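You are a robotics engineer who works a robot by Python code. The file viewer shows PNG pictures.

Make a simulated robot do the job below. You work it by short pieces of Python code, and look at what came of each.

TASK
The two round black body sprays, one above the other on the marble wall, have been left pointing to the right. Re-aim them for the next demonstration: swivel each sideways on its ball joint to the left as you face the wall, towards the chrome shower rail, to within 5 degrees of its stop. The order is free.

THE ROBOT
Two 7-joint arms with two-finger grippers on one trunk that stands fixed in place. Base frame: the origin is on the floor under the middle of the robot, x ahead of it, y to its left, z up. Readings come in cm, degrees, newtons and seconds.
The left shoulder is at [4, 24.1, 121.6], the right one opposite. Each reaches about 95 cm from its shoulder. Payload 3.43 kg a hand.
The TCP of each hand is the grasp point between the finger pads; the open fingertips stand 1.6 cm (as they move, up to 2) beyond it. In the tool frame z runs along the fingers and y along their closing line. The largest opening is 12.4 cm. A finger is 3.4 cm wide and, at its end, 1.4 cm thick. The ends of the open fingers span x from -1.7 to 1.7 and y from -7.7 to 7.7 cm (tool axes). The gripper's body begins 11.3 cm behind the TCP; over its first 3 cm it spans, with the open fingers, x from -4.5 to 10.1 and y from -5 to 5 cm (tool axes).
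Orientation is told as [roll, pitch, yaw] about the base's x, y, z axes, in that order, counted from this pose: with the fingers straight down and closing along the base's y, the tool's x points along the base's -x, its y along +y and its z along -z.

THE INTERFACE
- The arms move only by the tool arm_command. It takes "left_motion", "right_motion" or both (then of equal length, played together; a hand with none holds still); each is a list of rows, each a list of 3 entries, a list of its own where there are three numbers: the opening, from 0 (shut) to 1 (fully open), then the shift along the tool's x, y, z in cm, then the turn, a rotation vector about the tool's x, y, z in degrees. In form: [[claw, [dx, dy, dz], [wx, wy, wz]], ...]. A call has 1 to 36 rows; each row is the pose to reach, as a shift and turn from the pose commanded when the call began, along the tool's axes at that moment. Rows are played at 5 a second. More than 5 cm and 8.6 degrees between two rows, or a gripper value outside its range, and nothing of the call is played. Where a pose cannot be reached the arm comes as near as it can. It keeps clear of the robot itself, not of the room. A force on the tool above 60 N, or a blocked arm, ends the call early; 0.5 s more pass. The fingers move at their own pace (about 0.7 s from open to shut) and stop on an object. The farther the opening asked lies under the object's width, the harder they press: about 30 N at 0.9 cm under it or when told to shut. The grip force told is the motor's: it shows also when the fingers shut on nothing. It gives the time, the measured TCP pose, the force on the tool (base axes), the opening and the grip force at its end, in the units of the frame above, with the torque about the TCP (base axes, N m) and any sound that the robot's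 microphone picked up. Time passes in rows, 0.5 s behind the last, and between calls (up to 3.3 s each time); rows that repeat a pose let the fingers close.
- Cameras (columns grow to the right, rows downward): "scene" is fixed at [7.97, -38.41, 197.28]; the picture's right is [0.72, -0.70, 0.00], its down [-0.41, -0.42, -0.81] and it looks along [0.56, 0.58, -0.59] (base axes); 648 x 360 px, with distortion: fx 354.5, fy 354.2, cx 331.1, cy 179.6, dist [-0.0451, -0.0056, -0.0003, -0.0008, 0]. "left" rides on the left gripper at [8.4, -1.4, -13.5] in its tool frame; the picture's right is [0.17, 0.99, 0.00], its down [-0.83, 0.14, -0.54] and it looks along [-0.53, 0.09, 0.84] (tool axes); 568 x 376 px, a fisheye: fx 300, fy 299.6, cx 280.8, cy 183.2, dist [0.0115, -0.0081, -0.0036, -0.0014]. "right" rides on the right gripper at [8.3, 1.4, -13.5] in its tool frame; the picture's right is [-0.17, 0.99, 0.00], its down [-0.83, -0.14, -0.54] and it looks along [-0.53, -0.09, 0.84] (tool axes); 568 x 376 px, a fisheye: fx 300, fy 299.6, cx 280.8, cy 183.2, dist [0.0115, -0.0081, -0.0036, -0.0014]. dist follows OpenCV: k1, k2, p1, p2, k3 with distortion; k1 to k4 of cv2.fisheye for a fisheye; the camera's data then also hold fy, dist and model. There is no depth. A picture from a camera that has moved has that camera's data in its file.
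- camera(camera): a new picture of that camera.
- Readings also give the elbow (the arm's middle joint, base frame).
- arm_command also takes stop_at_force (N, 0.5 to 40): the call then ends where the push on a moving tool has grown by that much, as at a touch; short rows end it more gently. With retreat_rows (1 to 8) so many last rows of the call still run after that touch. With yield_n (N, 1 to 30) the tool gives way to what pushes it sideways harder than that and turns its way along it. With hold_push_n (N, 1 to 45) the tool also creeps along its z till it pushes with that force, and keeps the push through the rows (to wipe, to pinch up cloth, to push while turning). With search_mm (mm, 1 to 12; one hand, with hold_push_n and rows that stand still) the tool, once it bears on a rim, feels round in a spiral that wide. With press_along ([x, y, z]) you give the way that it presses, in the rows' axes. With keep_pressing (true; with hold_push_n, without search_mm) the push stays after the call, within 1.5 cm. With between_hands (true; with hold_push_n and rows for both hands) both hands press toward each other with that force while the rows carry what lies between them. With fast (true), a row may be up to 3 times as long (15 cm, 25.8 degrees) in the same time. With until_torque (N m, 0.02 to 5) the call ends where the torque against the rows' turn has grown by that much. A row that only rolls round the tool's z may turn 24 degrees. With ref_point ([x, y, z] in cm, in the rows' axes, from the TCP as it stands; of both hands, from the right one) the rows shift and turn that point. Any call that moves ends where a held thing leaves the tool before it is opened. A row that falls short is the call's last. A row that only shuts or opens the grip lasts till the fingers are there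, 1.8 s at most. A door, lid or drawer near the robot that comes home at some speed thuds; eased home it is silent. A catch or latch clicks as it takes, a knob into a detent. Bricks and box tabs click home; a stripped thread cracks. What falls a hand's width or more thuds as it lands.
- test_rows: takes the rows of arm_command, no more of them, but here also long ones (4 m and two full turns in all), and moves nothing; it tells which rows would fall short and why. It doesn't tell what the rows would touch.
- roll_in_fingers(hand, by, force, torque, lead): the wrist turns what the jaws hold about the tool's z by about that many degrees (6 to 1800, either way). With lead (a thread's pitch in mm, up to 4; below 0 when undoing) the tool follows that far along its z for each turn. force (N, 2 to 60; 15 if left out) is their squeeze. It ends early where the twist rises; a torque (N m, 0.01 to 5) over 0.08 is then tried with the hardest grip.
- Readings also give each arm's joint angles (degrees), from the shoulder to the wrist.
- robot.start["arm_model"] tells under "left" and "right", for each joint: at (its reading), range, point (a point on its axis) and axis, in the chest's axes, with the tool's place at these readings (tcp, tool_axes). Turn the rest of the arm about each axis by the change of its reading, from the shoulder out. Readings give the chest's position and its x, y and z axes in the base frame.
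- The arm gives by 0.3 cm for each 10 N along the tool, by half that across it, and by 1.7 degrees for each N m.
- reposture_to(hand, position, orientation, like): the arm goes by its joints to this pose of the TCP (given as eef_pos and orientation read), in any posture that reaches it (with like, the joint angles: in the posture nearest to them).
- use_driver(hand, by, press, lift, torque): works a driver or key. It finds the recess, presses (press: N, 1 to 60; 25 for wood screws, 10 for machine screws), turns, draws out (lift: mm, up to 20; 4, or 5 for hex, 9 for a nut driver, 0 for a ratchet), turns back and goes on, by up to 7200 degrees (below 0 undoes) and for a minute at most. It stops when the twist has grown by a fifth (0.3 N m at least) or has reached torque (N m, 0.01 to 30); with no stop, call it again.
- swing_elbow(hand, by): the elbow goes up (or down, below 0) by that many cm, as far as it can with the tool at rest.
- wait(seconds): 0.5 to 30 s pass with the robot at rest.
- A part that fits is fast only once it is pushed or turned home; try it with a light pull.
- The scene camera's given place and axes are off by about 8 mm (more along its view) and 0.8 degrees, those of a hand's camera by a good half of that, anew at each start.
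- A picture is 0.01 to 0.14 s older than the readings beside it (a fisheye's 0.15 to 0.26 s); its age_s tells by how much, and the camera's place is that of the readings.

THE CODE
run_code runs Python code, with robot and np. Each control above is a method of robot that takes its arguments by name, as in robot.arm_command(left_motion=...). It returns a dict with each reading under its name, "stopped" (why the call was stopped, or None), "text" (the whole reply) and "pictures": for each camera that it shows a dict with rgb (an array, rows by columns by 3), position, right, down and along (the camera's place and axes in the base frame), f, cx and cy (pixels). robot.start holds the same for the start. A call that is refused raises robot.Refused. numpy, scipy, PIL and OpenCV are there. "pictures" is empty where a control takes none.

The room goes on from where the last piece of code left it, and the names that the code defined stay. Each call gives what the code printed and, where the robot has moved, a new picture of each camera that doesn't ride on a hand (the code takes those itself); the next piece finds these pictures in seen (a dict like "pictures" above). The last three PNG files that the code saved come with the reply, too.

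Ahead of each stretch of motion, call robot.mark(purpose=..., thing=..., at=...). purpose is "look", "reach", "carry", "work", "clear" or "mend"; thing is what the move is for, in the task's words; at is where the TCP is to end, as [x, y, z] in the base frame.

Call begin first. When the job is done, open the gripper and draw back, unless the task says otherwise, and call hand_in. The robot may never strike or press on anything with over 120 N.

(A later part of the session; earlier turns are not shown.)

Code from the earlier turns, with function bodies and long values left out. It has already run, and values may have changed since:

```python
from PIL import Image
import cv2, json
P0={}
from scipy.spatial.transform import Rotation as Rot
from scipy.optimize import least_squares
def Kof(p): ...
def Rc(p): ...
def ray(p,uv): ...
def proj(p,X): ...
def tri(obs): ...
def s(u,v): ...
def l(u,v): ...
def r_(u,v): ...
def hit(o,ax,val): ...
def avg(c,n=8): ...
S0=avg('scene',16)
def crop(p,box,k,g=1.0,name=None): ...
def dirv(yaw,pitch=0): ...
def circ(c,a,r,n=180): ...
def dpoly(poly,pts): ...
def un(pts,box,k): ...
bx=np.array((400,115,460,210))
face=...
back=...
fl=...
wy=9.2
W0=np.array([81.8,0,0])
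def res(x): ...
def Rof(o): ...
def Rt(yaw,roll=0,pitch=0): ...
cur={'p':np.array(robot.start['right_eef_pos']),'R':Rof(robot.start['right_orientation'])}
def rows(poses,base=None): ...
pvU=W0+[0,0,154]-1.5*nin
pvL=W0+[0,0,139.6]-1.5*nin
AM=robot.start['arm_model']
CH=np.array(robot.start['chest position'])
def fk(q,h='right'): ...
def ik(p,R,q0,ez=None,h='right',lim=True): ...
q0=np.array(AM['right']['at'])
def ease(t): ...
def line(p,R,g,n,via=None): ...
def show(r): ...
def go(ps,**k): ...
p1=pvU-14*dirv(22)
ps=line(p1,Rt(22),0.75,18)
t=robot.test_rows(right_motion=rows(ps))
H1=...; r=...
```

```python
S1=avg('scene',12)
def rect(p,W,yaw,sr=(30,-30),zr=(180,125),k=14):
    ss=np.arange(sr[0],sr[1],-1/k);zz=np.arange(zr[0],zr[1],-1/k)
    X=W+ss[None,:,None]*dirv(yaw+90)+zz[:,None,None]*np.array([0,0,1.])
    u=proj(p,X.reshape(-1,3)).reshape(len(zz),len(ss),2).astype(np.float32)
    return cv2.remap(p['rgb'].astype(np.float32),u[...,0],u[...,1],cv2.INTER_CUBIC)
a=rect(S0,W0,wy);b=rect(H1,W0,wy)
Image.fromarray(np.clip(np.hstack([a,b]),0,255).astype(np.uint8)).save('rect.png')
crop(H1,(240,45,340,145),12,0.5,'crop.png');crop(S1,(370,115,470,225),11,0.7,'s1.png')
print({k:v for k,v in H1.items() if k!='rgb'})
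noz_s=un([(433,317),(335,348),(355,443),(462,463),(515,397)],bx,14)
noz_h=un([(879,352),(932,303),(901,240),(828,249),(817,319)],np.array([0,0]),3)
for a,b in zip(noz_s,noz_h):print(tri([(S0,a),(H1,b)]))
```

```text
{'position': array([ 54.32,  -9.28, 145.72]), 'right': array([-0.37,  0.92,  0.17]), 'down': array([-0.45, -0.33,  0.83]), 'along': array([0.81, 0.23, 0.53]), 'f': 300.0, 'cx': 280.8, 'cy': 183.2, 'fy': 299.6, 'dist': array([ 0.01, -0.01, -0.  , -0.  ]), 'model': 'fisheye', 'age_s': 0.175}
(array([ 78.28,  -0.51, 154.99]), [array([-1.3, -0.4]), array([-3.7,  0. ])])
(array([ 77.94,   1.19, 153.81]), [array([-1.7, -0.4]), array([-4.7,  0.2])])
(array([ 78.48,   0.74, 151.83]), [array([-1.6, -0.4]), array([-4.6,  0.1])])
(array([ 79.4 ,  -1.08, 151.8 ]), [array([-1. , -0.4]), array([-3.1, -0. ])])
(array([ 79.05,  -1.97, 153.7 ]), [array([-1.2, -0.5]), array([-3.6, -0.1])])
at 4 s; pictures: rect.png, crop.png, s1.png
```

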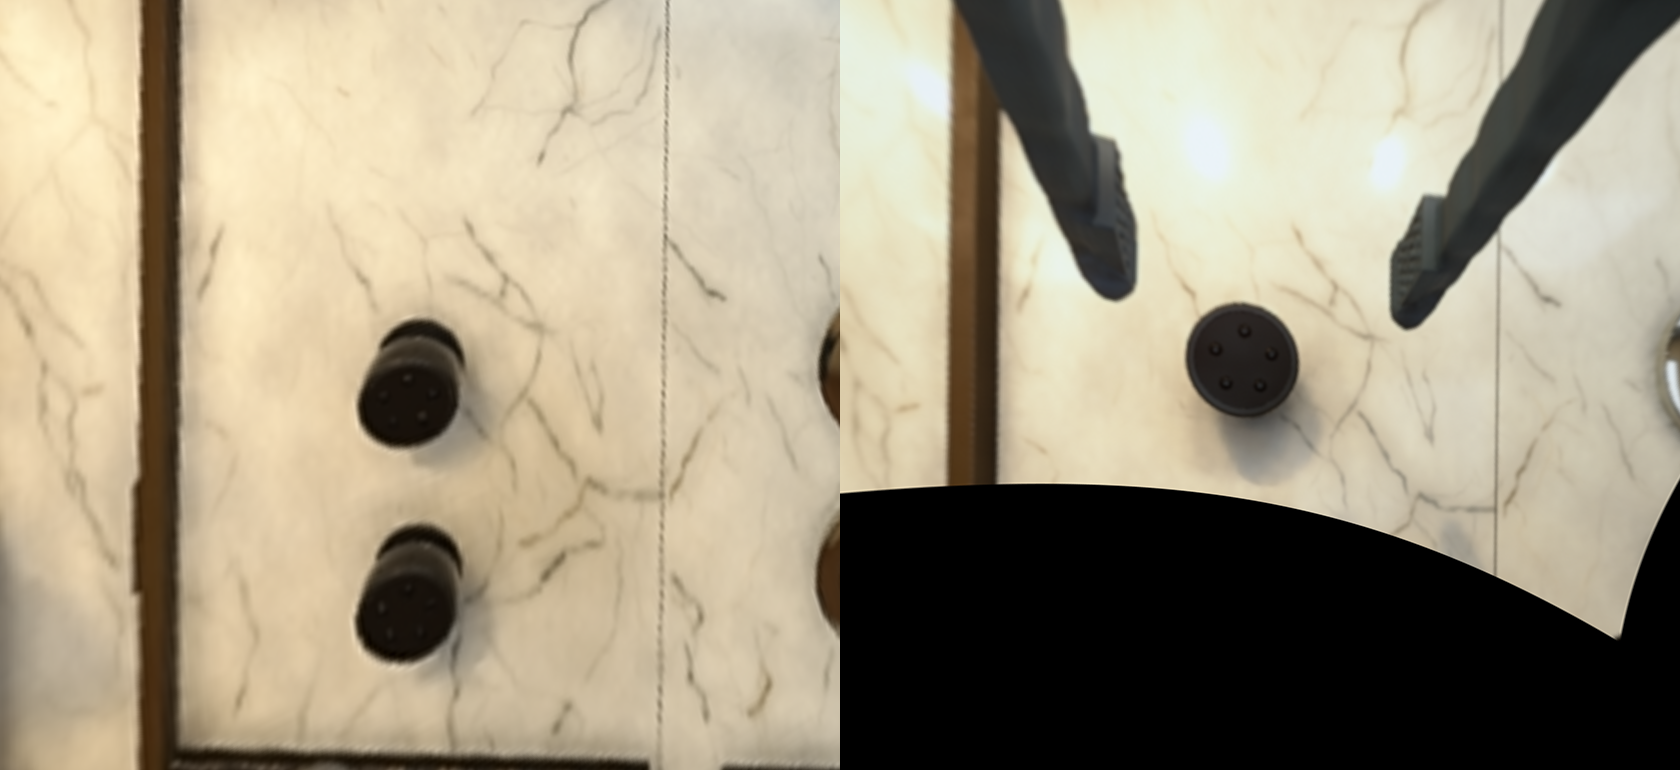

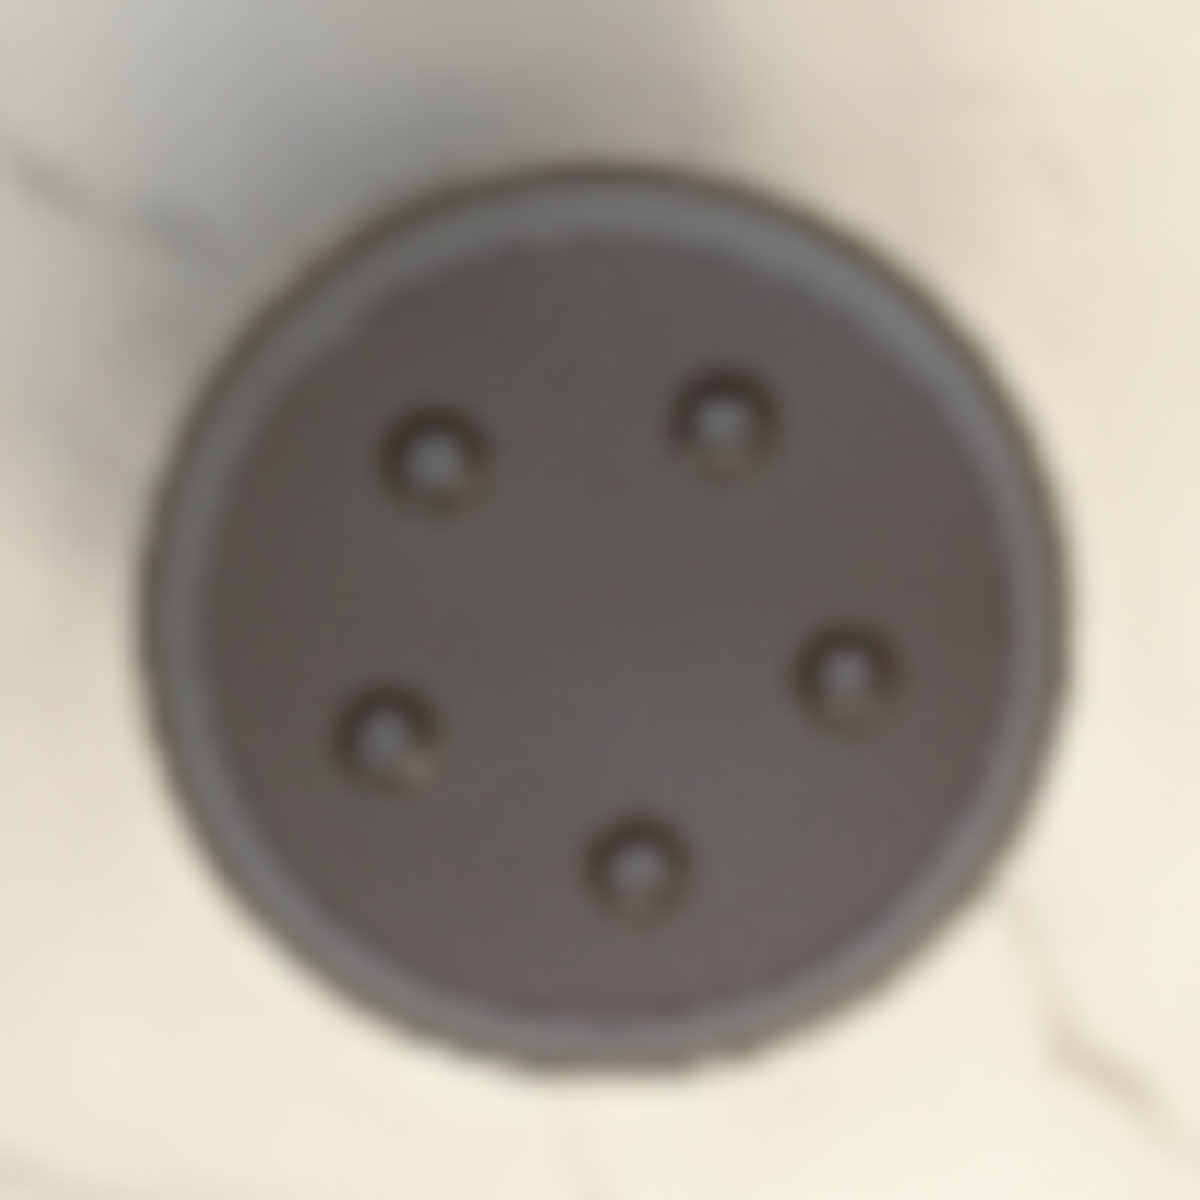

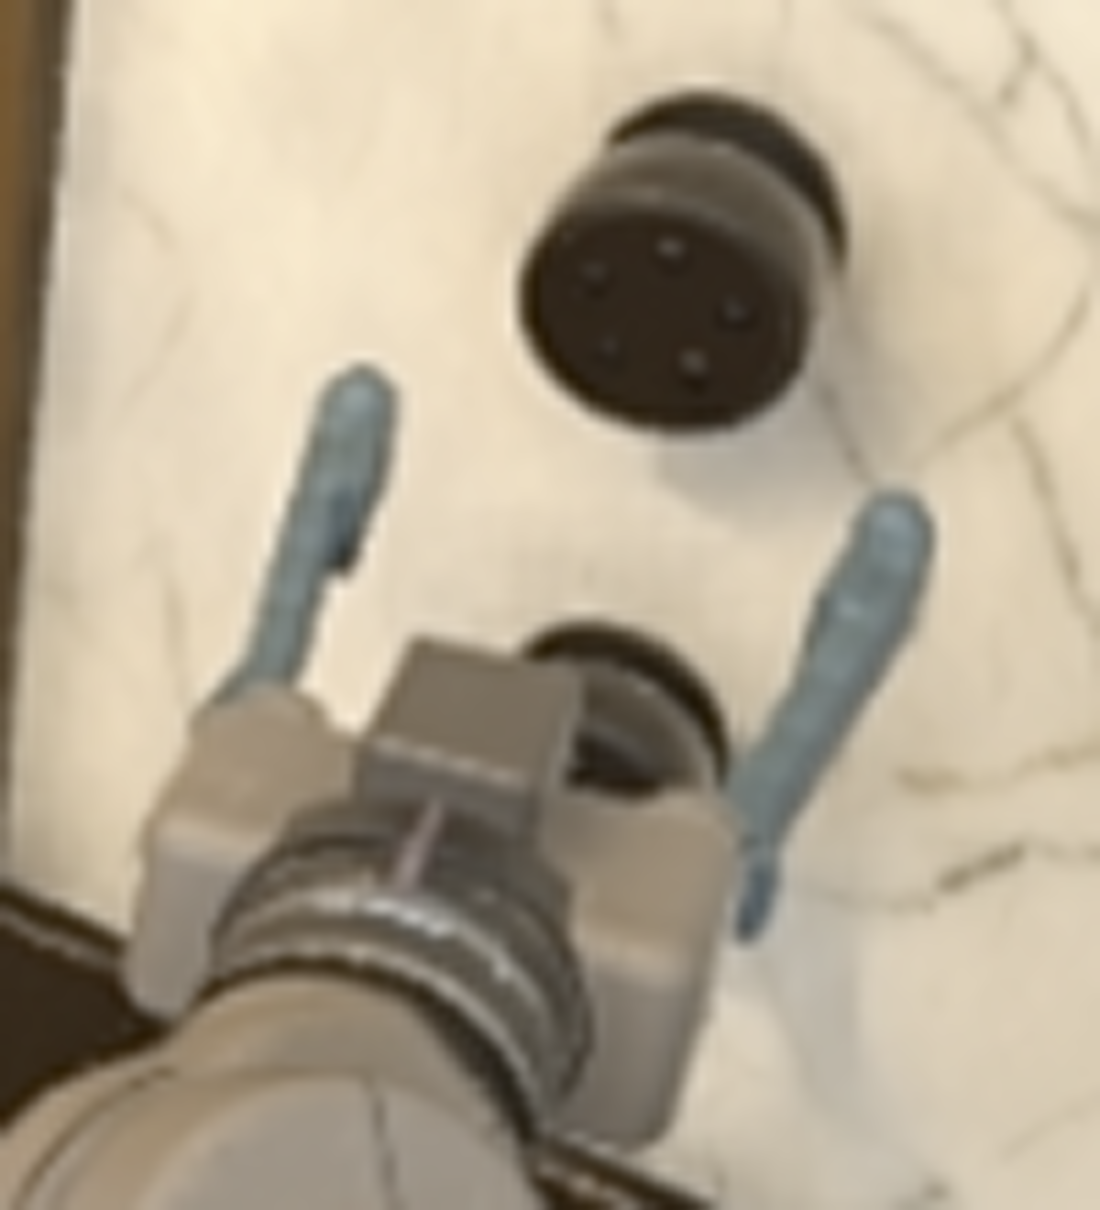

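```python
def hp(a):
    g=np.log(np.clip(a.mean(-1),5,None)).astype(np.float32)
    return cv2.GaussianBlur(g,(0,0),1.5)-cv2.GaussianBlur(g,(0,0),7)
def match(pa,pb,W,yaw,sr=(16,-30),zr=(182,126),k=14,h=36,m=22,thr=0.72):
    a=rect(pa,W,yaw,sr,zr,k);b=rect(pb,W,yaw,sr,zr,k);A=hp(a);B=hp(b);o=[]
    X=lambda u,v: W+(sr[0]-u/k)*dirv(yaw+90)+np.array([0,0,zr[0]-v/k])
    for v in range(h+m,A.shape[0]-h-m,30):
        for u in range(h+m,A.shape[1]-h-m,30):
            if a[v-h-8:v+h+8,u-h-8:u+h+8].mean(-1).min()<75 or b[v-h-12:v+h+12,u-h-12:u+h+12].mean(-1).min()<85: continue
            T=A[v-h:v+h+1,u-h:u+h+1]
            gy,gx=np.gradient(T);ev=np.linalg.eigvalsh([[np.sum(gx*gx),np.sum(gx*gy)],[np.sum(gx*gy),np.sum(gy*gy)]])
            if ev[0]<0.012 or ev[0]/ev[1]<0.12: continue
            C=cv2.matchTemplate(B[v-h-m:v+h+m+1,u-h-m:u+h+m+1],T,cv2.TM_CCOEFF_NORMED)
            j,i=np.unravel_index(C.argmax(),C.shape)
            if C.max()<thr or min(i,j)==0 or max(i,j)==2*m: continue
            di=(C[j,i-1]-C[j,i+1])/(2*(C[j,i-1]-2*C[j,i]+C[j,i+1]));dj=(C[j-1,i]-C[j+1,i])/(2*(C[j-1,i]-2*C[j,i]+C[j+1,i]))
            o.append((proj(pa,X(u,v))[0],proj(pb,X(u+i-m+di,v+j-m+dj))[0]))
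    return np.array(o)
M1=match(S0,H1,np.array([83.5,0,0]),wy);print(len(M1))
H1['tp']=np.array(r['right_eef_pos']);H1['tR']=Rof(r['right_orientation'])
for h in('left','right'):P0[h]['tp']=np.array(robot.start[h+'_eef_pos']);P0[h]['tR']=Rof(robot.start[h+'_orientation'])
def corr(p,c):
    q=dict(p);R=Rc(p);q['position']=p['position']+R@c[:3];R2=R@Rot.from_rotvec(c[3:],degrees=True).as_matrix()
    q['right'],q['down'],q['along']=R2.T;return q
def onwall(p,uv,wx,yaw,off=0):
    d=np.atleast_2d(ray(p,uv));n=dirv(yaw);t=((np.array([wx,0,0])-p['position'])@n-off)/(d@n);return p['position']+d*t[:,None]
def edge(p,c,r0,r1,n=48):
    g=p['rgb'].mean(-1).astype(np.float32);o=[]
    for t in np.linspace(0,2*np.pi,n,endpoint=False):
        rr=np.arange(r0,r1,.1);u=(c[0]+rr*np.cos(t)).astype(np.float32);v=(c[1]+rr*np.sin(t)).astype(np.float32)
        pr=cv2.remap(g,u[None],v[None],cv2.INTER_CUBIC)[0];d=np.convolve(np.gradient(pr),np.ones(11)/11,'same');i=d.argmax();o.append((u[i],v[i]))
    return np.array(o,float)
bh=np.array((240,45))
noz_h=un([(636,865),(847,676),(724,420),(436,458),(386,737)],bh,12)
E1=edge(H1,noz_h.mean(0),33,45)
tip_h=un([(555,440),(1128,355)],np.array([0,0]),3);tip_s=un([(895,490),(364,365)],np.array([370,115]),11)
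def nozz(c,a,rn):
    u=np.cross([0,0,1.],a);u/=np.linalg.norm(u);v=np.cross(a,u);t=np.radians(np.arange(5)*72)
    return c+rn*(np.outer(np.sin(t),u)+np.outer(np.cos(t),v))
pan=[[s(1415,726),l(155,577),r_(614,1478)],[s(1393,800),l(184,517),r_(610,1386)],[s(1451,806),l(146,527),r_(555,1426)]]
def res(x,v=False):
    cs,ch,cl=x[:6],x[6:12],x[12:18];wx,yaw=x[18:20];c=x[20:23];ya,pi,rn,rh,hn=x[23:28];ty,tz,tx=x[28:31]
    S=corr(S0,cs);H=corr(H1,ch);ax=dirv(ya,pi)
    o={'prior':np.r_[cs/[.5,.5,.9,.5,.5,.5],ch/.28,cl/.28,(ty-5.3)/.3,(tz-1.7)/.15,(tx-.5)/.3,(hn-.3)/.15]}
    o['wall']=(proj(S,onwall(H,M1[:,1],wx,yaw))-M1[:,0]).ravel()/.3
    N=nozz(c-hn*ax,ax,rn);o['nh']=(proj(H,N)-noz_h).ravel()/.25;o['ns']=(proj(S,N)-noz_s).ravel()/.5
    o['rim']=dpoly(proj(H,circ(c,ax,rh)),E1)/.4
    o['rims']=dpoly(proj(S,circ(c,ax,rh)),face[0][[0,8,9,10,11,12]])/.4
    o['th']=(proj(H,H1['tp']+np.array([[tx,-ty,tz],[tx,ty,tz]])@H1['tR'].T)-tip_h).ravel()/1.5
    o['ts']=(proj(S,H1['tp']+np.array([[-tx,-ty,tz],[-tx,ty,tz]])@H1['tR'].T)-tip_s).ravel()/.6
    o['pan']=np.concatenate([np.ravel([proj(q,X)[0]-uv for q,uv in ob]) for ob in [[(corr(p,cc),uv) for (p,uv),cc in zip(ob,(cs,cl,ch))] for ob in pan] for X in [tri(ob)[0]]])/1.2
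    if v:print({k:round(float(np.sqrt(np.mean(a**2))),2) for k,a in o.items()})
    return np.concatenate(list(o.values()))
x0=np.r_[np.zeros(18),83.5,9.2,78.6,-.3,153.2,22,0,1.65,3.2,.3,5.3,1.7,.5]
f=least_squares(res,x0,loss='soft_l1');res(f.x,True);sd=np.sqrt(np.diag(np.linalg.inv(f.jac.T@f.jac)))
print(f.x[:18]);print(f.x[18:]);print(sd[18:]);X1=f.x.copy()
```

```text
39
{'prior': 1.43, 'wall': 1.27, 'nh': 0.83, 'ns': 0.6, 'rim': 0.44, 'rims': 0.68, 'th': 0.58, 'ts': 0.46, 'pan': 0.73}
[-0.12 -1.16 -0.77 -1.24 -0.43 -0.27 -0.21  0.45  0.04 -0.23  0.07 -0.85  0.01  0.15 -0.03 -0.19 -0.02 -0.15]
[ 81.2    8.4   77.15  -0.94 153.29  21.15   7.77   1.71   3.32   0.11   5.49   1.66   1.68]
[0.48 0.32 0.43 0.19 0.1  1.11 1.12 0.03 0.05 0.08 0.09 0.15 0.21]
at 4 s; pictures: none, as the robot has not moved
```

```python
def res2(x,v=False):
    o=res(x[:31],v);o[20]=(x[30]-1.5)/.4
    S=corr(S0,x[:6]);wx,yaw=x[18:20];c=x[20:23];ax=dirv(*x[23:25]);n=dirv(yaw);rh=x[26]
    fs,fz,rf,db,rb,dz=x[31:37];c2=x[37:40];ax2=dirv(*x[40:42])
    w=np.array([wx,0,fz])+fs*dirv(yaw+90);w2=w-[0,0,dz]
    e=[dpoly(proj(S,circ(w,n,rf)),fl[0])/.3,dpoly(proj(S,circ(w2,n,rf)),fl[1])/.3,
       dpoly(proj(S,circ(c+db*ax,ax,rb)),back[0])/.4,dpoly(proj(S,circ(c2+db*ax2,ax2,rb)),back[1])/.4,
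       dpoly(proj(S,circ(c2,ax2,rh)),face[1][[0,8,9,10,11,12]])/.4,(proj(S,nozz(c2-x[27]*ax2,ax2,x[25]))-noz_s2).ravel()/.4,[((c2-c)@n)/.1]]
    if v:print([round(float(np.sqrt(np.mean(np.square(a)))),2) for a in e],'flange',w,'face off wall',(w-c)@n,'side',(c-w)@dirv(yaw+90),(c2-w)@dirv(yaw+90))
    return np.concatenate([o]+e)
noz_s2=un([(313,975),(218,996),(232,1080),(331,1112),(381,1045)],bx,14)
f=least_squares(res2,np.r_[X1,0,154,3.1,2.5,2.8,14.4,77.1,-.8,139,20,7],loss='soft_l1');res2(f.x,True);sd=np.sqrt(np.diag(np.linalg.inv(f.jac.T@f.jac)))
print(f.x[:18]);print(f.x[18:31]);print(sd[18:31]);print(f.x[31:]);print(sd[31:]);X2=f.x.copy()
a=S0['rgb'][115:210,400:460];a=cv2.resize(np.clip(a/110,0,1)**.7*255,None,fx=14,fy=14,interpolation=cv2.INTER_CUBIC);a=np.clip(a,0,255).astype(np.uint8);b=a.copy()
x=X2;S=corr(S0,x[:6]);w=np.array([x[18],0,x[32]])+x[31]*dirv(x[19]+90)
for c,ax,ww in((x[20:23],dirv(*x[23:25]),w),(x[37:40],dirv(*x[40:42]),w-[0,0,x[36]])):
    for C,col in((circ(c,ax,x[26]),(255,0,0)),(circ(c+x[34]*ax,ax,x[35]),(0,255,0)),(circ(ww,dirv(x[19]),x[33]),(0,100,255))):
        cv2.polylines(b,[np.round((proj(S,C)-bx[:2]+.5)*14-.5).astype(np.int32)],True,col,1)
Image.fromarray(np.hstack([a,b])).save('crop.png')
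```

```text
{'prior': 1.51, 'wall': 1.27, 'nh': 0.77, 'ns': 0.54, 'rim': 0.44, 'rims': 0.69, 'th': 0.6, 'ts': 0.37, 'pan': 0.72}
[0.3, 0.27, 0.7, 0.86, 0.52, 0.51, 0.01] flange [ 81.23   0.3  153.56] face off wall 4.162399864575618 side -0.6179209739385311 -0.5914582296049475
[-0.22 -1.27 -0.74 -1.33 -0.35 -0.33 -0.22  0.43  0.07 -0.17  0.09 -0.93  0.05  0.15  0.   -0.18  0.05 -0.18]
[ 81.28   8.4   77.2   -0.92 153.27  21.1    7.62   1.71   3.32   0.09   5.47   1.64   1.72]
[0.44 0.33 0.38 0.17 0.1  1.07 1.09 0.03 0.05 0.08 0.09 0.16 0.19]
[  0.3  153.56   3.07   2.47   2.98  14.92  77.2   -0.89 138.64  19.41  -3.7 ]
[0.2  0.13 0.06 0.26 0.13 0.2  0.39 0.2  0.26 2.36 2.7 ]
at 4 s; pictures: crop.png
```

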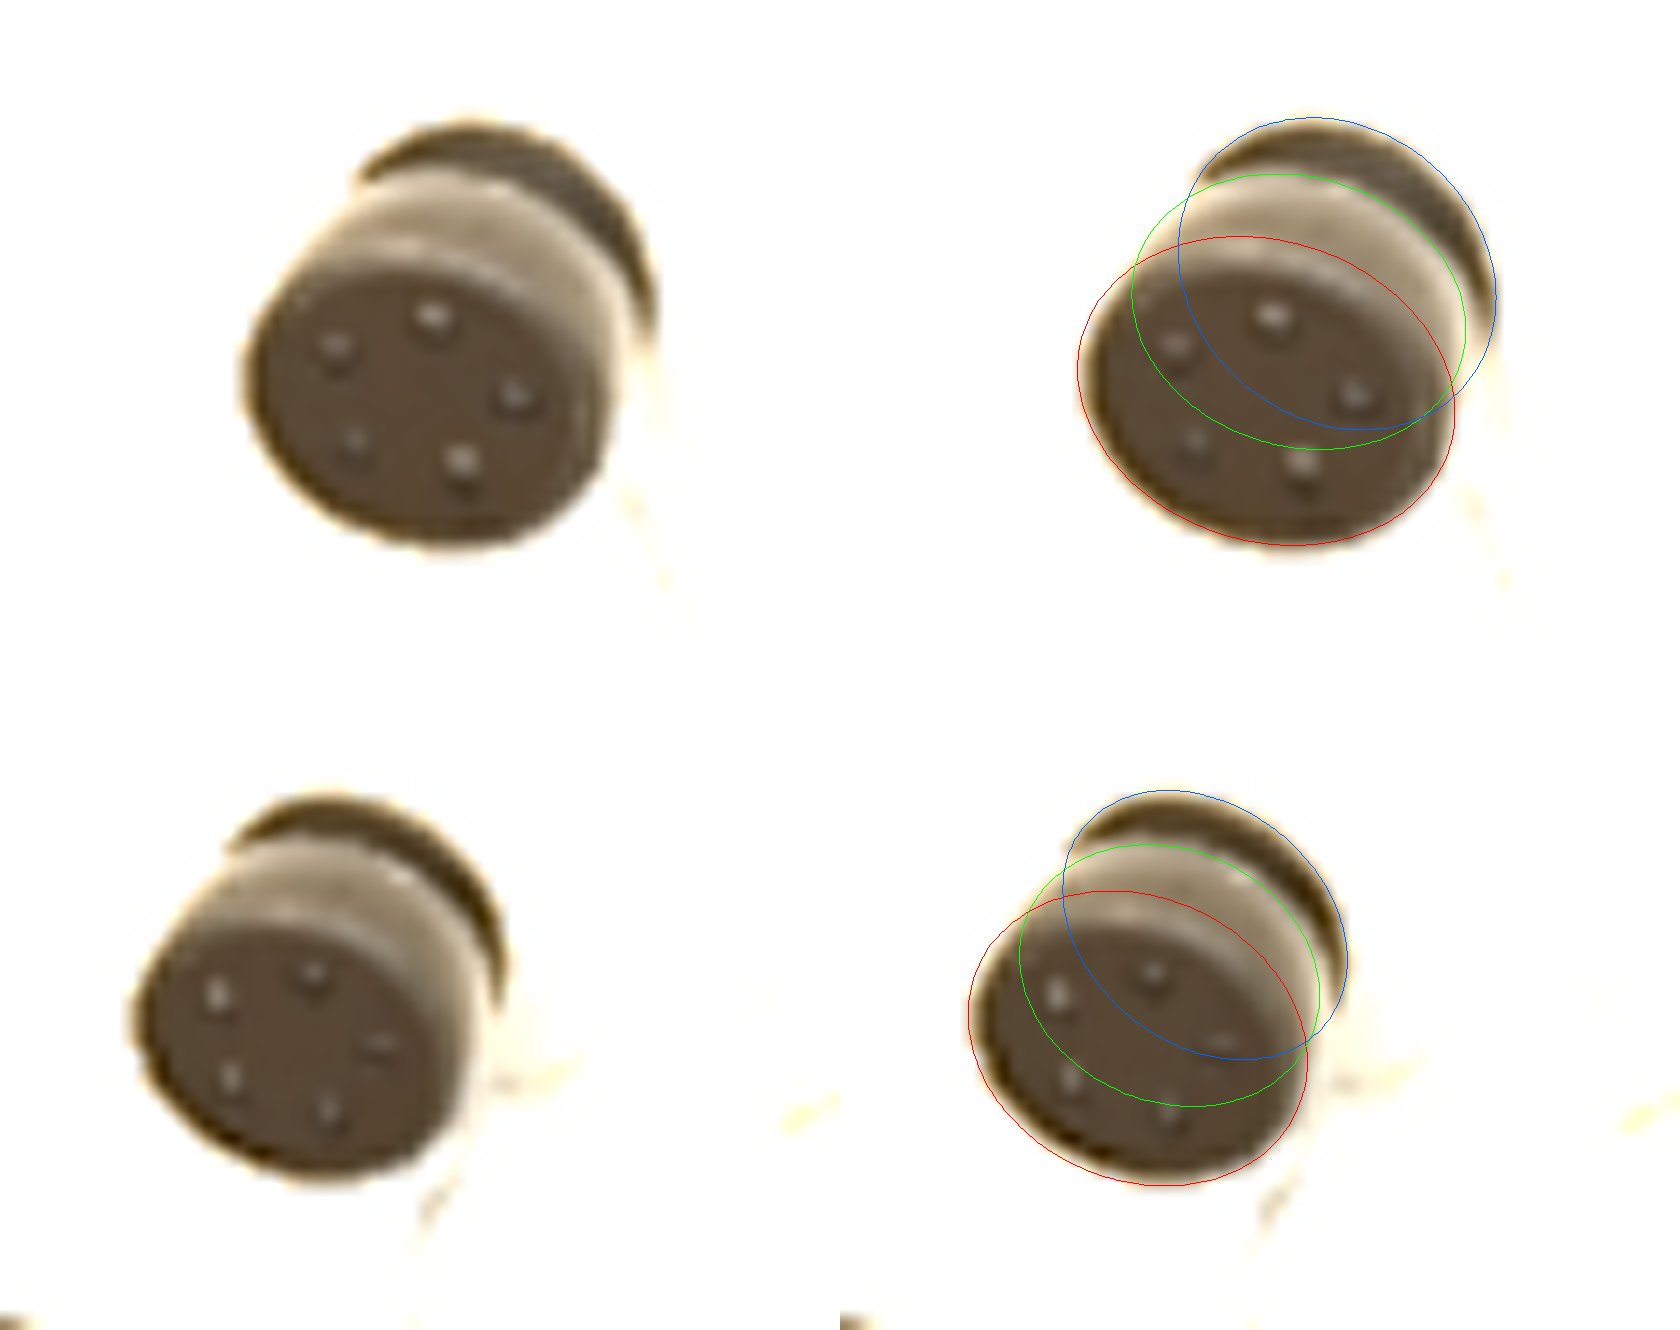

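```python
def shot(r,name=None):
    H=avg('right',8);H['tp']=np.array(r['right_eef_pos']);H['tR']=Rc(H)@Rc(H1).T@H1['tR']
    if name:crop(H,(0,0,568,376),3,0.6,name)
    return H
p2=np.array([77.2,-0.92,153.4])-1.0*dirv(21.5)
robot.mark(purpose='reach',thing='upper body spray',at=p2.tolist())
r=go(line(p2,Rt(21.5),0.69,8))
H2=shot(r,'h2.png');S2=avg('scene',8);crop(S2,(385,105,485,205),11,0.7,'s1.png');
```

```text
clock: 6.4
right_eef_pos: [76.15, -1.31, 153.43]
right_orientation: [151.5, -89.8, -129.8]
right_wrist_force: [0.1, -0.2, -0.4]
right_ft_torque: [-0.02, 0.03, 0.01]
right_width: 8.48
right_grasp_force: 0.1
right_joint angles: [118.6, 20.6, -82.8, 71.6, -141.9, 48.8, -139.6]
right_elbow: [34.98, -33.96, 139.01]
right joints allow a turn about the tool's z of: [340.0, -100.0] 
stopped: None
at 6 s; pictures: scene, h2.png, s1.png
```

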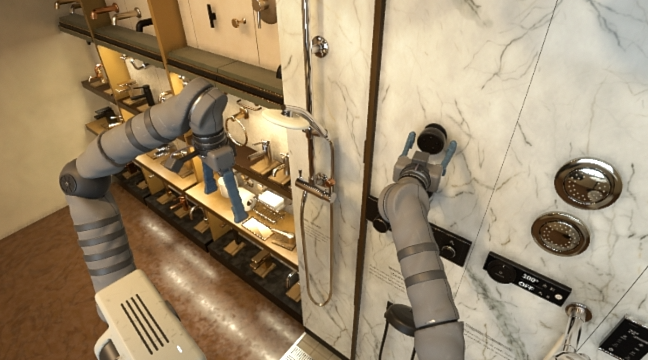

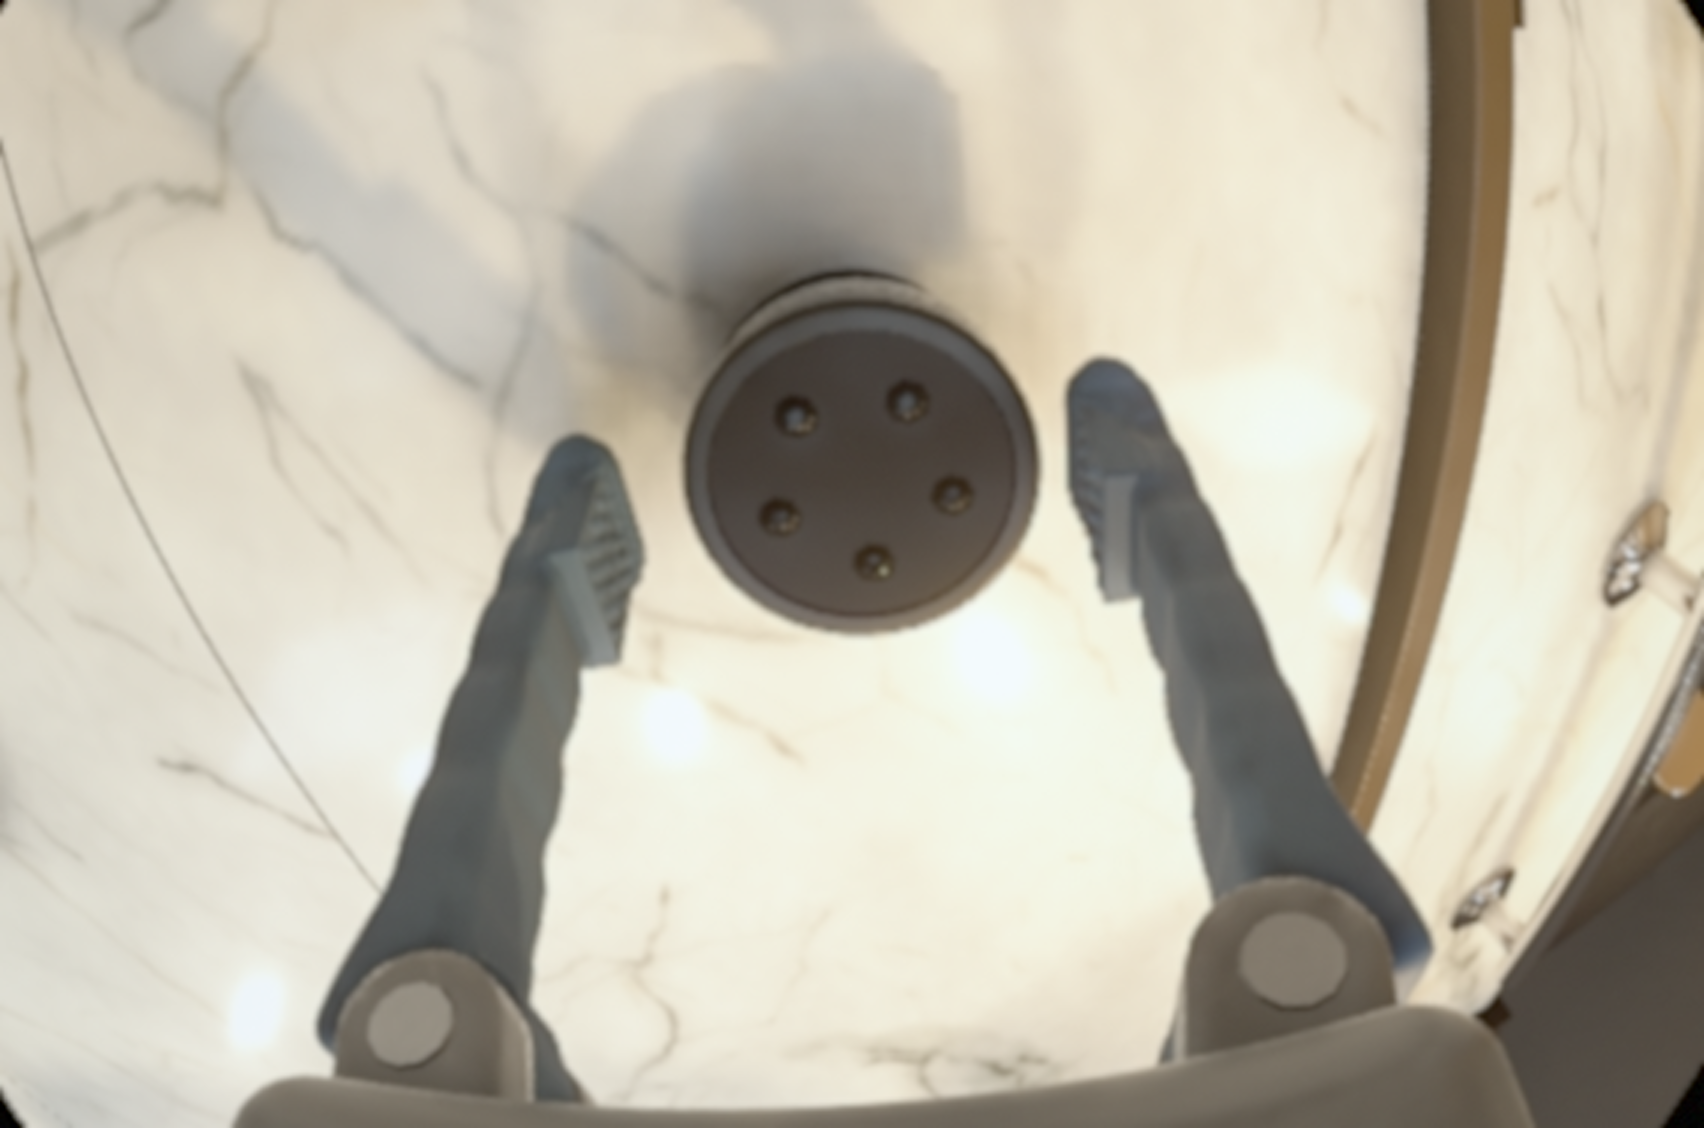

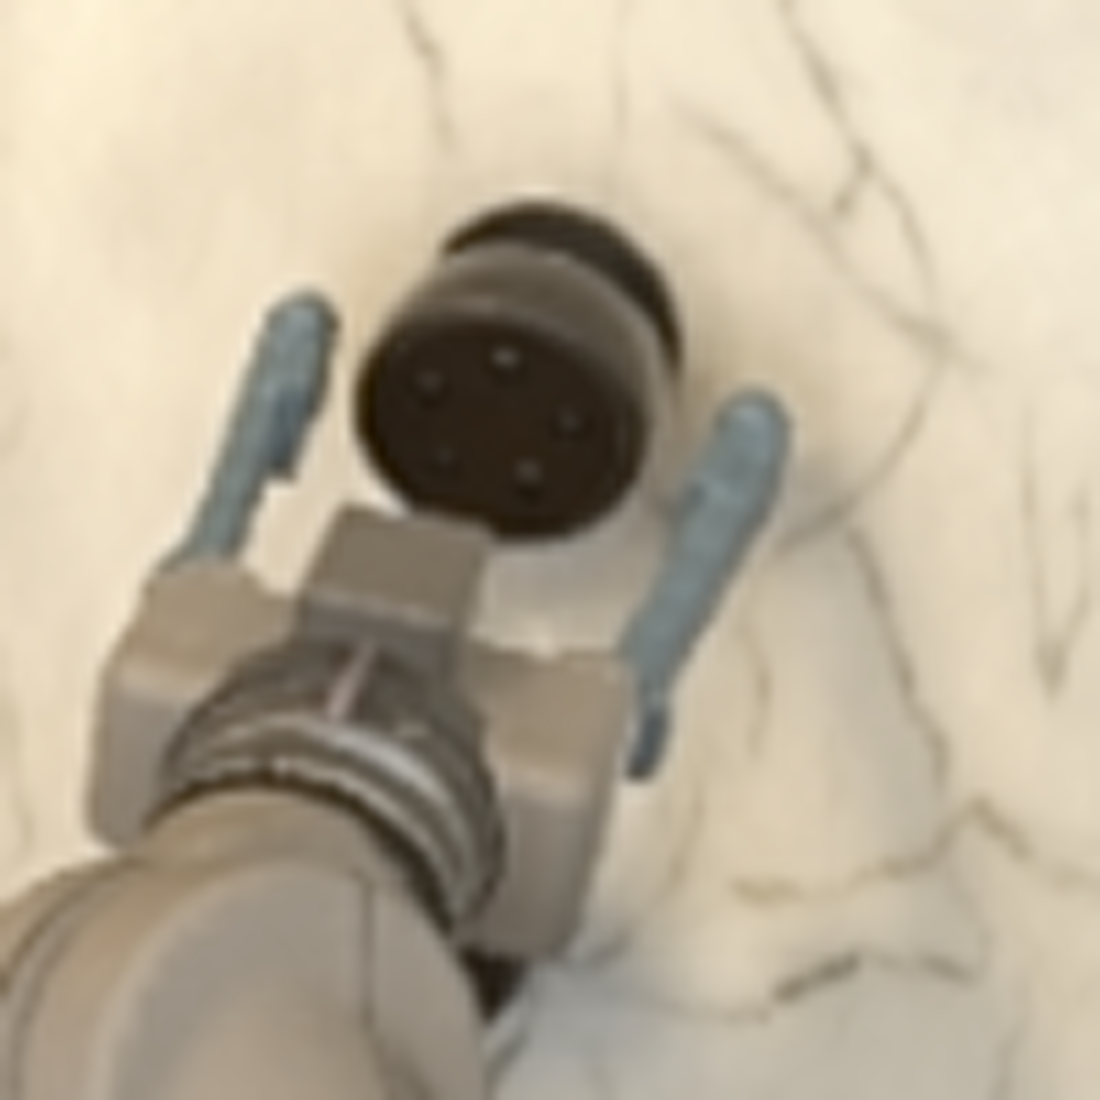

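```python
M2=match(corr(H1,X2[6:12]),corr(H2,X2[6:12]),np.array([81.3,0,0]),8.4,thr=.75);print(len(M2))
def cropc(p,box,k,lo,hi):
    a=(p['rgb'][box[1]:box[3],box[0]:box[2]]-lo)/(hi-lo);a=cv2.resize(a,None,fx=k,fy=k,interpolation=cv2.INTER_CUBIC)
    return (np.clip(a,0,1)**.7*255).astype(np.uint8)
b2=np.array((220,80,355,220));Image.fromarray(cropc(H2,b2,9,0,110)).save('crop.png')
```

```text
14
at 6 s; pictures: crop.png
```

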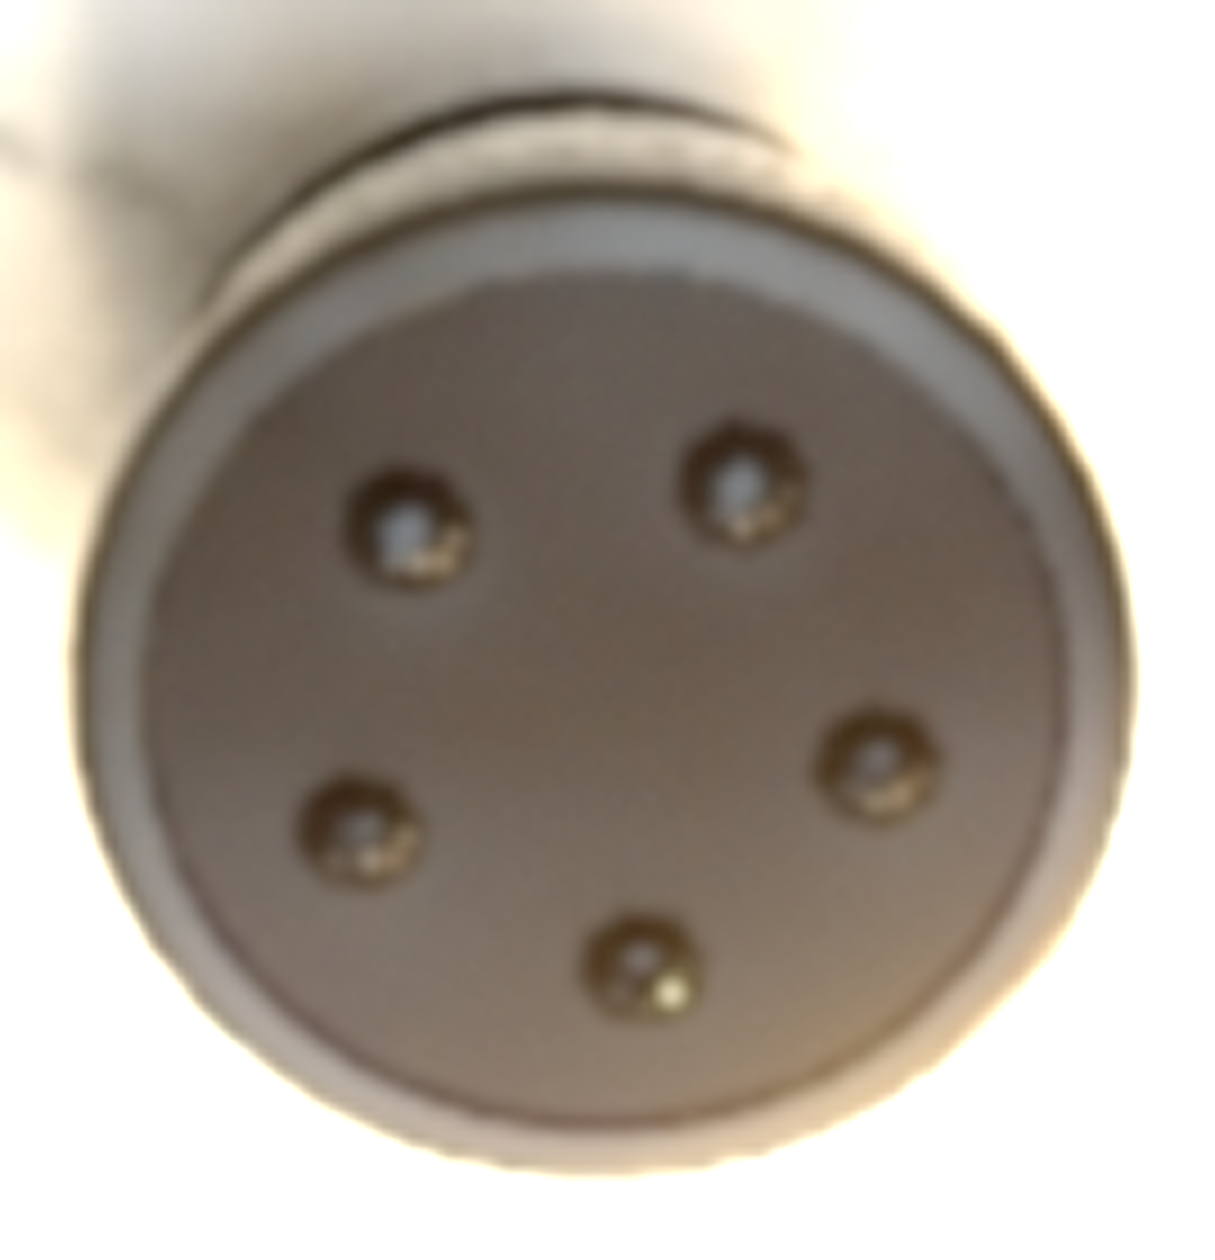

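```python
noz_h2=un([(641,967),(877,766),(743,485),(409,527),(359,830)],b2,9)
in2=un([(600,268),(760,290),(900,362),(1010,490),(1068,680),(1030,880),(920,1020),(770,1108),(600,1135),(440,1105),(290,1010),(180,860),(141,690),(170,535),(270,398),(430,298)],b2,9)
in1=un([(600,235),(800,275),(950,410),(1013,630),(965,830),(820,975),(610,1027),(400,970),(250,820),(206,620),(265,410),(420,275)],bh,12)
E2=edge(H2,un([(605,680)],b2,9)[0],50,63)
fl2=un([(215,280),(300,198),(400,132),(500,98),(590,88),(680,98),(760,124)],b2,9)
tip_h2=un([(577,435),(1105,358)],np.array([0,0]),3);tip_s2=un([(757,390),(310,290)],np.array([385,105]),11)
names='wx yaw cx cy cz ya pi rn rh hn ty tz tx fs fz rf db rb dz ri dr'.split()
def res3(x,v=False):
    cs,ch,cl=x[:6],x[6:12],x[12:18];wx,yaw=x[18:20];c=x[20:23];ya,pi,rn,rh,hn,ty,tz,tx,fs,fz,rf,db,rb,dz,ri,dr=x[23:39];d2=x[39:45]
    S=corr(S0,cs);H=corr(H1,ch);Hb=corr(corr(H2,ch),d2);ax=dirv(ya,pi);n=dirv(yaw);w=np.array([wx,0,fz])+fs*dirv(yaw+90)
    o={'prior':np.r_[cs/[.6,.6,1.1,.6,.6,.6],ch/.35,cl/.35,(ty-5.4)/.3,(tz-1.7)/.15,(tx-1.5)/.4,(hn-.1)/.1,d2/[.04,.04,.04,.08,.08,.08]]}
    o['wall']=(proj(S,onwall(H,M1[:,1],wx,yaw))-M1[:,0]).ravel()/.5
    o['wall2']=(proj(H,onwall(Hb,M2[:,1],wx,yaw))-M2[:,0]).ravel()/.4
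    N=nozz(c-hn*ax,ax,rn);o['nh']=(proj(H,N)-noz_h).ravel()/.25;o['nh2']=(proj(Hb,N)-noz_h2).ravel()/.25;o['ns']=(proj(S,N)-noz_s).ravel()/.6
    C=circ(c+dr*ax,ax,rh);o['rim']=dpoly(proj(H,C),E1)/.6;o['rim2']=dpoly(proj(Hb,C),E2)/.8;o['rims']=dpoly(proj(S,C),face[0][[0,8,9,10,11,12]])/.4
    C=circ(c,ax,ri);o['in1']=dpoly(proj(H,C),in1)/.6;o['in2']=dpoly(proj(Hb,C),in2)/.5
    C=circ(w,n,rf);o['fl']=dpoly(proj(S,C),fl[0])/.3;o['flL']=dpoly(proj(S,C-[0,0,dz]),fl[1])/.3;o['fl2']=dpoly(proj(Hb,C),fl2)/.5
    o['bk']=dpoly(proj(S,circ(c+db*ax,ax,rb)),back[0])/.4
    for k,(Q,th,ts,y) in enumerate(((H,tip_h,tip_s,ty),(Hb,tip_h2,tip_s2,ty-.46))):
        o['th%d'%k]=(proj(Q,Q['tp']+np.array([[tx,-y,tz],[tx,y,tz]])@Q['tR'].T)-th).ravel()/1.5
        o['ts%d'%k]=(proj(S,Q['tp']+np.array([[-tx,-y,tz],[-tx,y,tz]])@Q['tR'].T)-ts).ravel()/.6
    o['pan']=np.concatenate([np.ravel([proj(q,X)[0]-uv for q,uv in ob]) for ob in [[(corr(p,cc),uv) for (p,uv),cc in zip(ob,(cs,cl,ch))] for ob in pan] for X in [tri(ob)[0]]])/1.2
    if v:print({k:round(float(np.sqrt(np.mean(a**2))),2) for k,a in o.items()},'\nflange',w,'face off wall',(w-c)@n,'side',(c-w)@dirv(yaw+90),'face in tool',H2['tR'].T@(c-H2['tp']))
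    return np.concatenate(list(o.values()))
f=least_squares(res3,np.r_[X2[:37],2.85,.3,np.zeros(6)],loss='soft_l1');res3(f.x,True);sd=np.sqrt(np.diag(np.linalg.inv(f.jac.T@f.jac)))
print(f.x[:18],f.x[39:]);print([f'{n}={a:.2f}+-{b:.2f}' for n,a,b in zip(names,f.x[18:],sd[18:])]);X3=f.x.copy()
```

```text
{'prior': 1.15, 'wall': 0.8, 'wall2': 0.47, 'nh': 0.58, 'nh2': 0.75, 'ns': 0.56, 'rim': 0.37, 'rim2': 0.41, 'rims': 0.58, 'in1': 0.64, 'in2': 0.56, 'fl': 0.26, 'flL': 0.3, 'fl2': 0.82, 'bk': 0.69, 'th0': 1.27, 'ts0': 0.83, 'th1': 1.22, 'ts1': 0.39, 'pan': 0.71} 
flange [ 80.77   0.38 153.58] face off wall 4.462270462601933 side -0.7057567713936833 face in tool [0.18 0.16 0.41]
[ 0.5  -0.54 -0.82 -1.13 -0.91 -1.08 -0.15  0.71  0.03  0.12  0.4  -0.93  0.14  0.2   0.05 -0.22  0.19 -0.29] [ 0.    0.03  0.09 -0.06 -0.01 -0.03]
['wx=80.83+-0.31', 'yaw=8.94+-0.31', 'cx=76.48+-0.27', 'cy=-1.01+-0.13', 'cz=153.25+-0.07', 'ya=21.89+-0.55', 'pi=7.91+-0.60', 'rn=1.68+-0.01', 'rh=3.28+-0.03', 'hn=-0.11+-0.04', 'ty=5.50+-0.08', 'tz=1.63+-0.16', 'tx=1.49+-0.15', 'fs=0.39+-0.14', 'fz=153.58+-0.07', 'rf=3.06+-0.03', 'db=2.86+-0.31', 'rb=2.91+-0.15', 'dz=14.82+-0.14', 'ri=2.80+-0.02', 'dr=0.18+-0.04']
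at 6 s; pictures: none, as the robot has not moved
```

```python
p3=H2['tp']+H2['tR']@np.array([0.1,0.15,0.25])
robot.mark(purpose='reach',thing='upper body spray',at=p3.tolist())
G=0.44
r=go([(0.62,p3,Rt(21.5)),(0.52,p3,Rt(21.5)),(G,p3,Rt(21.5)),(G,p3,Rt(21.5))])
H3=shot(r,'h2.png');print('F tool',cur['R'].T@r['right_wrist_force'],p3)
```

```text
clock: 8.0
right_eef_pos: [76.18, -1.01, 153.5]
right_orientation: [159.7, -89.6, -137.9]
right_wrist_force: [1.2, 3.4, 1.0]
right_mean force: [-0.24, 1.96, 0.26]
right_ft_torque: [0.02, 0.0, 0.11]
right_width: 5.99
right_grasp_force: 14.8
right_joint angles: [118.7, 20.2, -82.9, 71.4, -142.2, 48.9, -139.4]
right_elbow: [35.16, -33.86, 138.88]
right joints allow a turn about the tool's z of: [340.0, -100.0] 
stopped: None
F tool [-1.    2.72  2.36] [ 76.33  -1.08 153.33]
at 8 s; pictures: scene, h2.png
```

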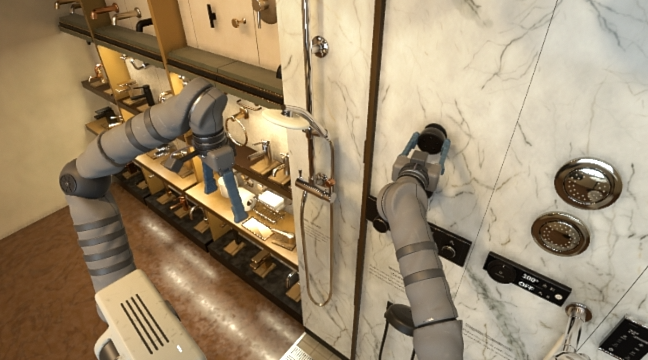

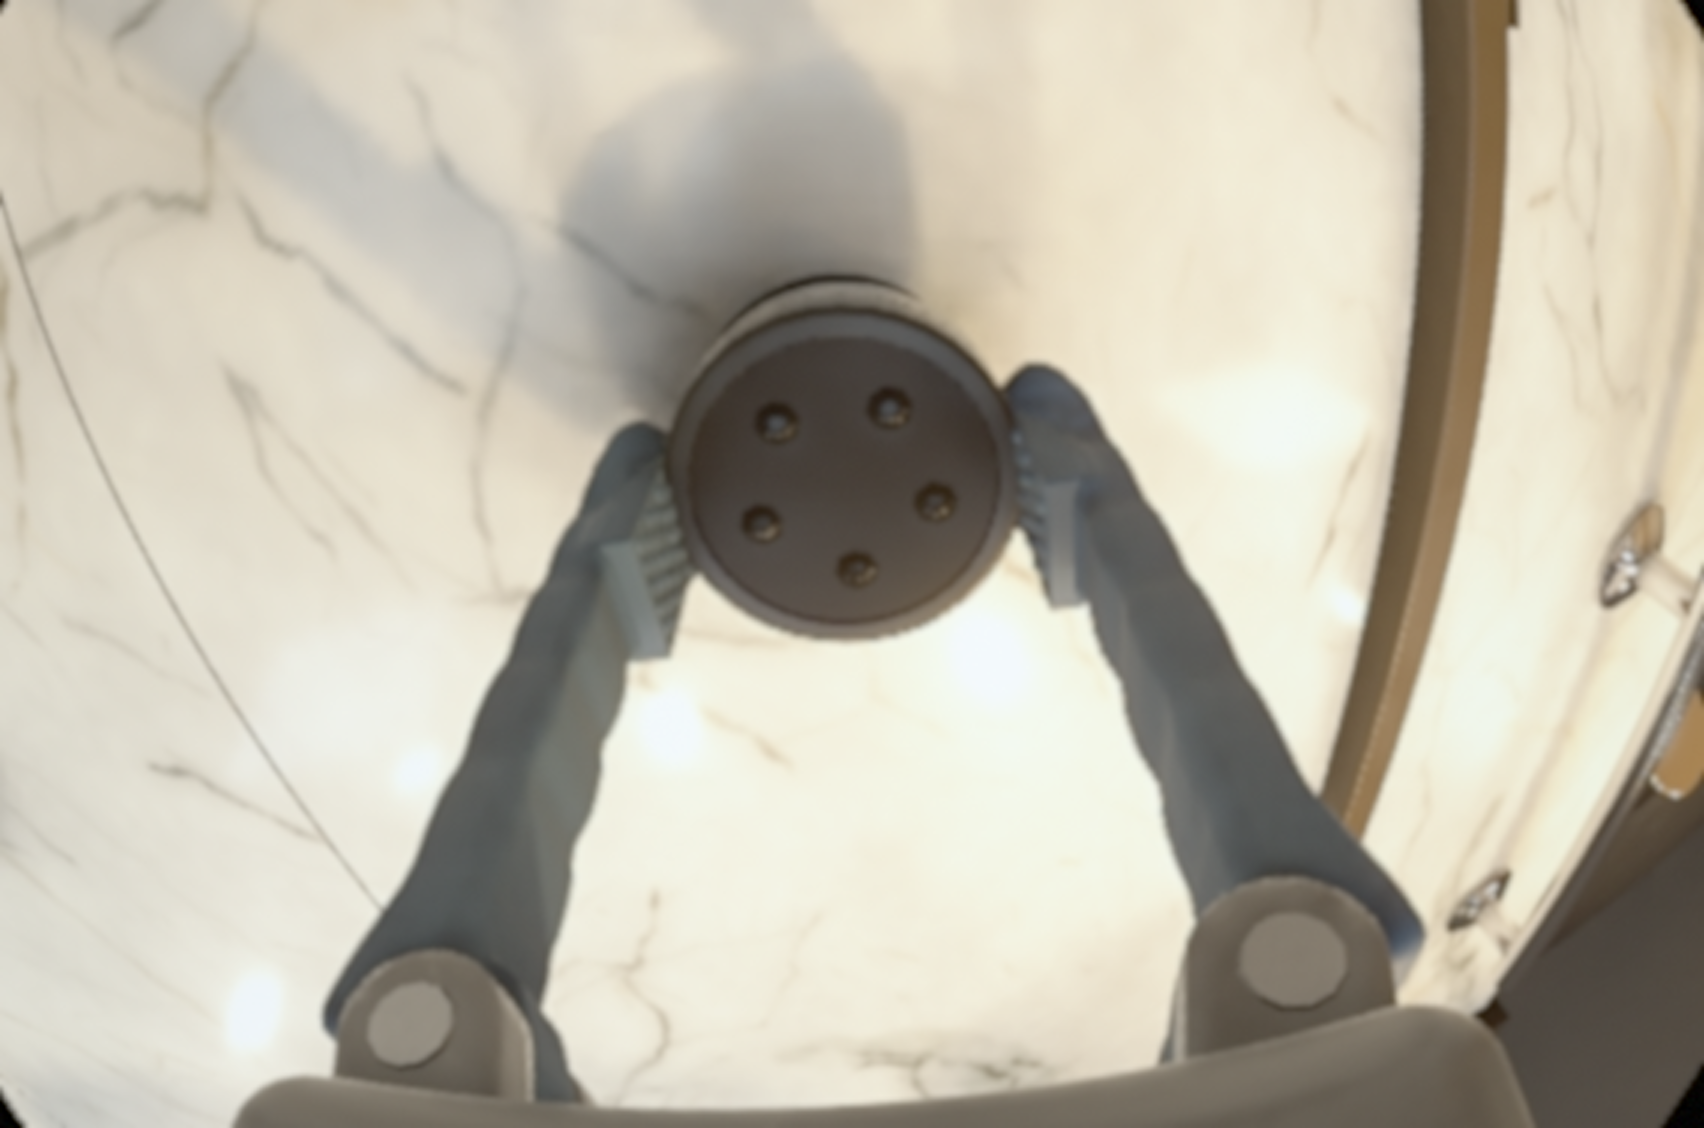

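```python
def yawof(R): return np.degrees(np.arctan2(R[1,2],R[0,2]))
def arc(pv,angs,g):
    return [(g,pv+Q@(cur['p']-pv),Q@cur['R']) for Q in [Rot.from_euler('z',-a,degrees=True).as_matrix() for a in angs]]
def report(r,pv):
    R=Rof(r['right_orientation']);F=np.array(r['right_wrist_force']);T=np.array(r['right_ft_torque']);p=np.array(r['right_eef_pos'])
    print('yaw',round(yawof(R),2),'F tool',R.T@F,'torque about pivot',T+np.cross((p-pv)/100,F))
G=0.38
pv=cur['p']+3.1*dirv(21.5)
ps=arc(pv,[0.7,2.5,5,7.5,10,12.5,15,17],G)
robot.mark(purpose='work',thing='upper body spray',at=ps[-1][1].tolist())
r=go(ps,until_torque=1.0);report(r,pv)
if not r['stopped']:cur.update(p=ps[-1][1],R=ps[-1][2])
H4=shot(r,'h2.png')
```

```text
clock: 9.9
right_eef_pos: [75.84, -0.03, 153.51]
right_orientation: [94.1, -89.1, -89.0]
right_wrist_force: [-1.1, 5.2, 2.2]
right_ft_torque: [0.47, 0.02, 0.35]
right_width: 5.96
right_grasp_force: 27.7
right_joint angles: [126.6, 11.7, -94.8, 68.7, -154.6, 65.8, -125.3]
right_elbow: [33.55, -28.5, 142.8]
right joints allow a turn about the tool's z of: [300.0, -80.0] 
stopped: None
yaw 5.1 F tool [-2.12  5.31 -0.63] torque about pivot [0.46 0.09 0.17]
at 10 s; pictures: scene, h2.png
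```

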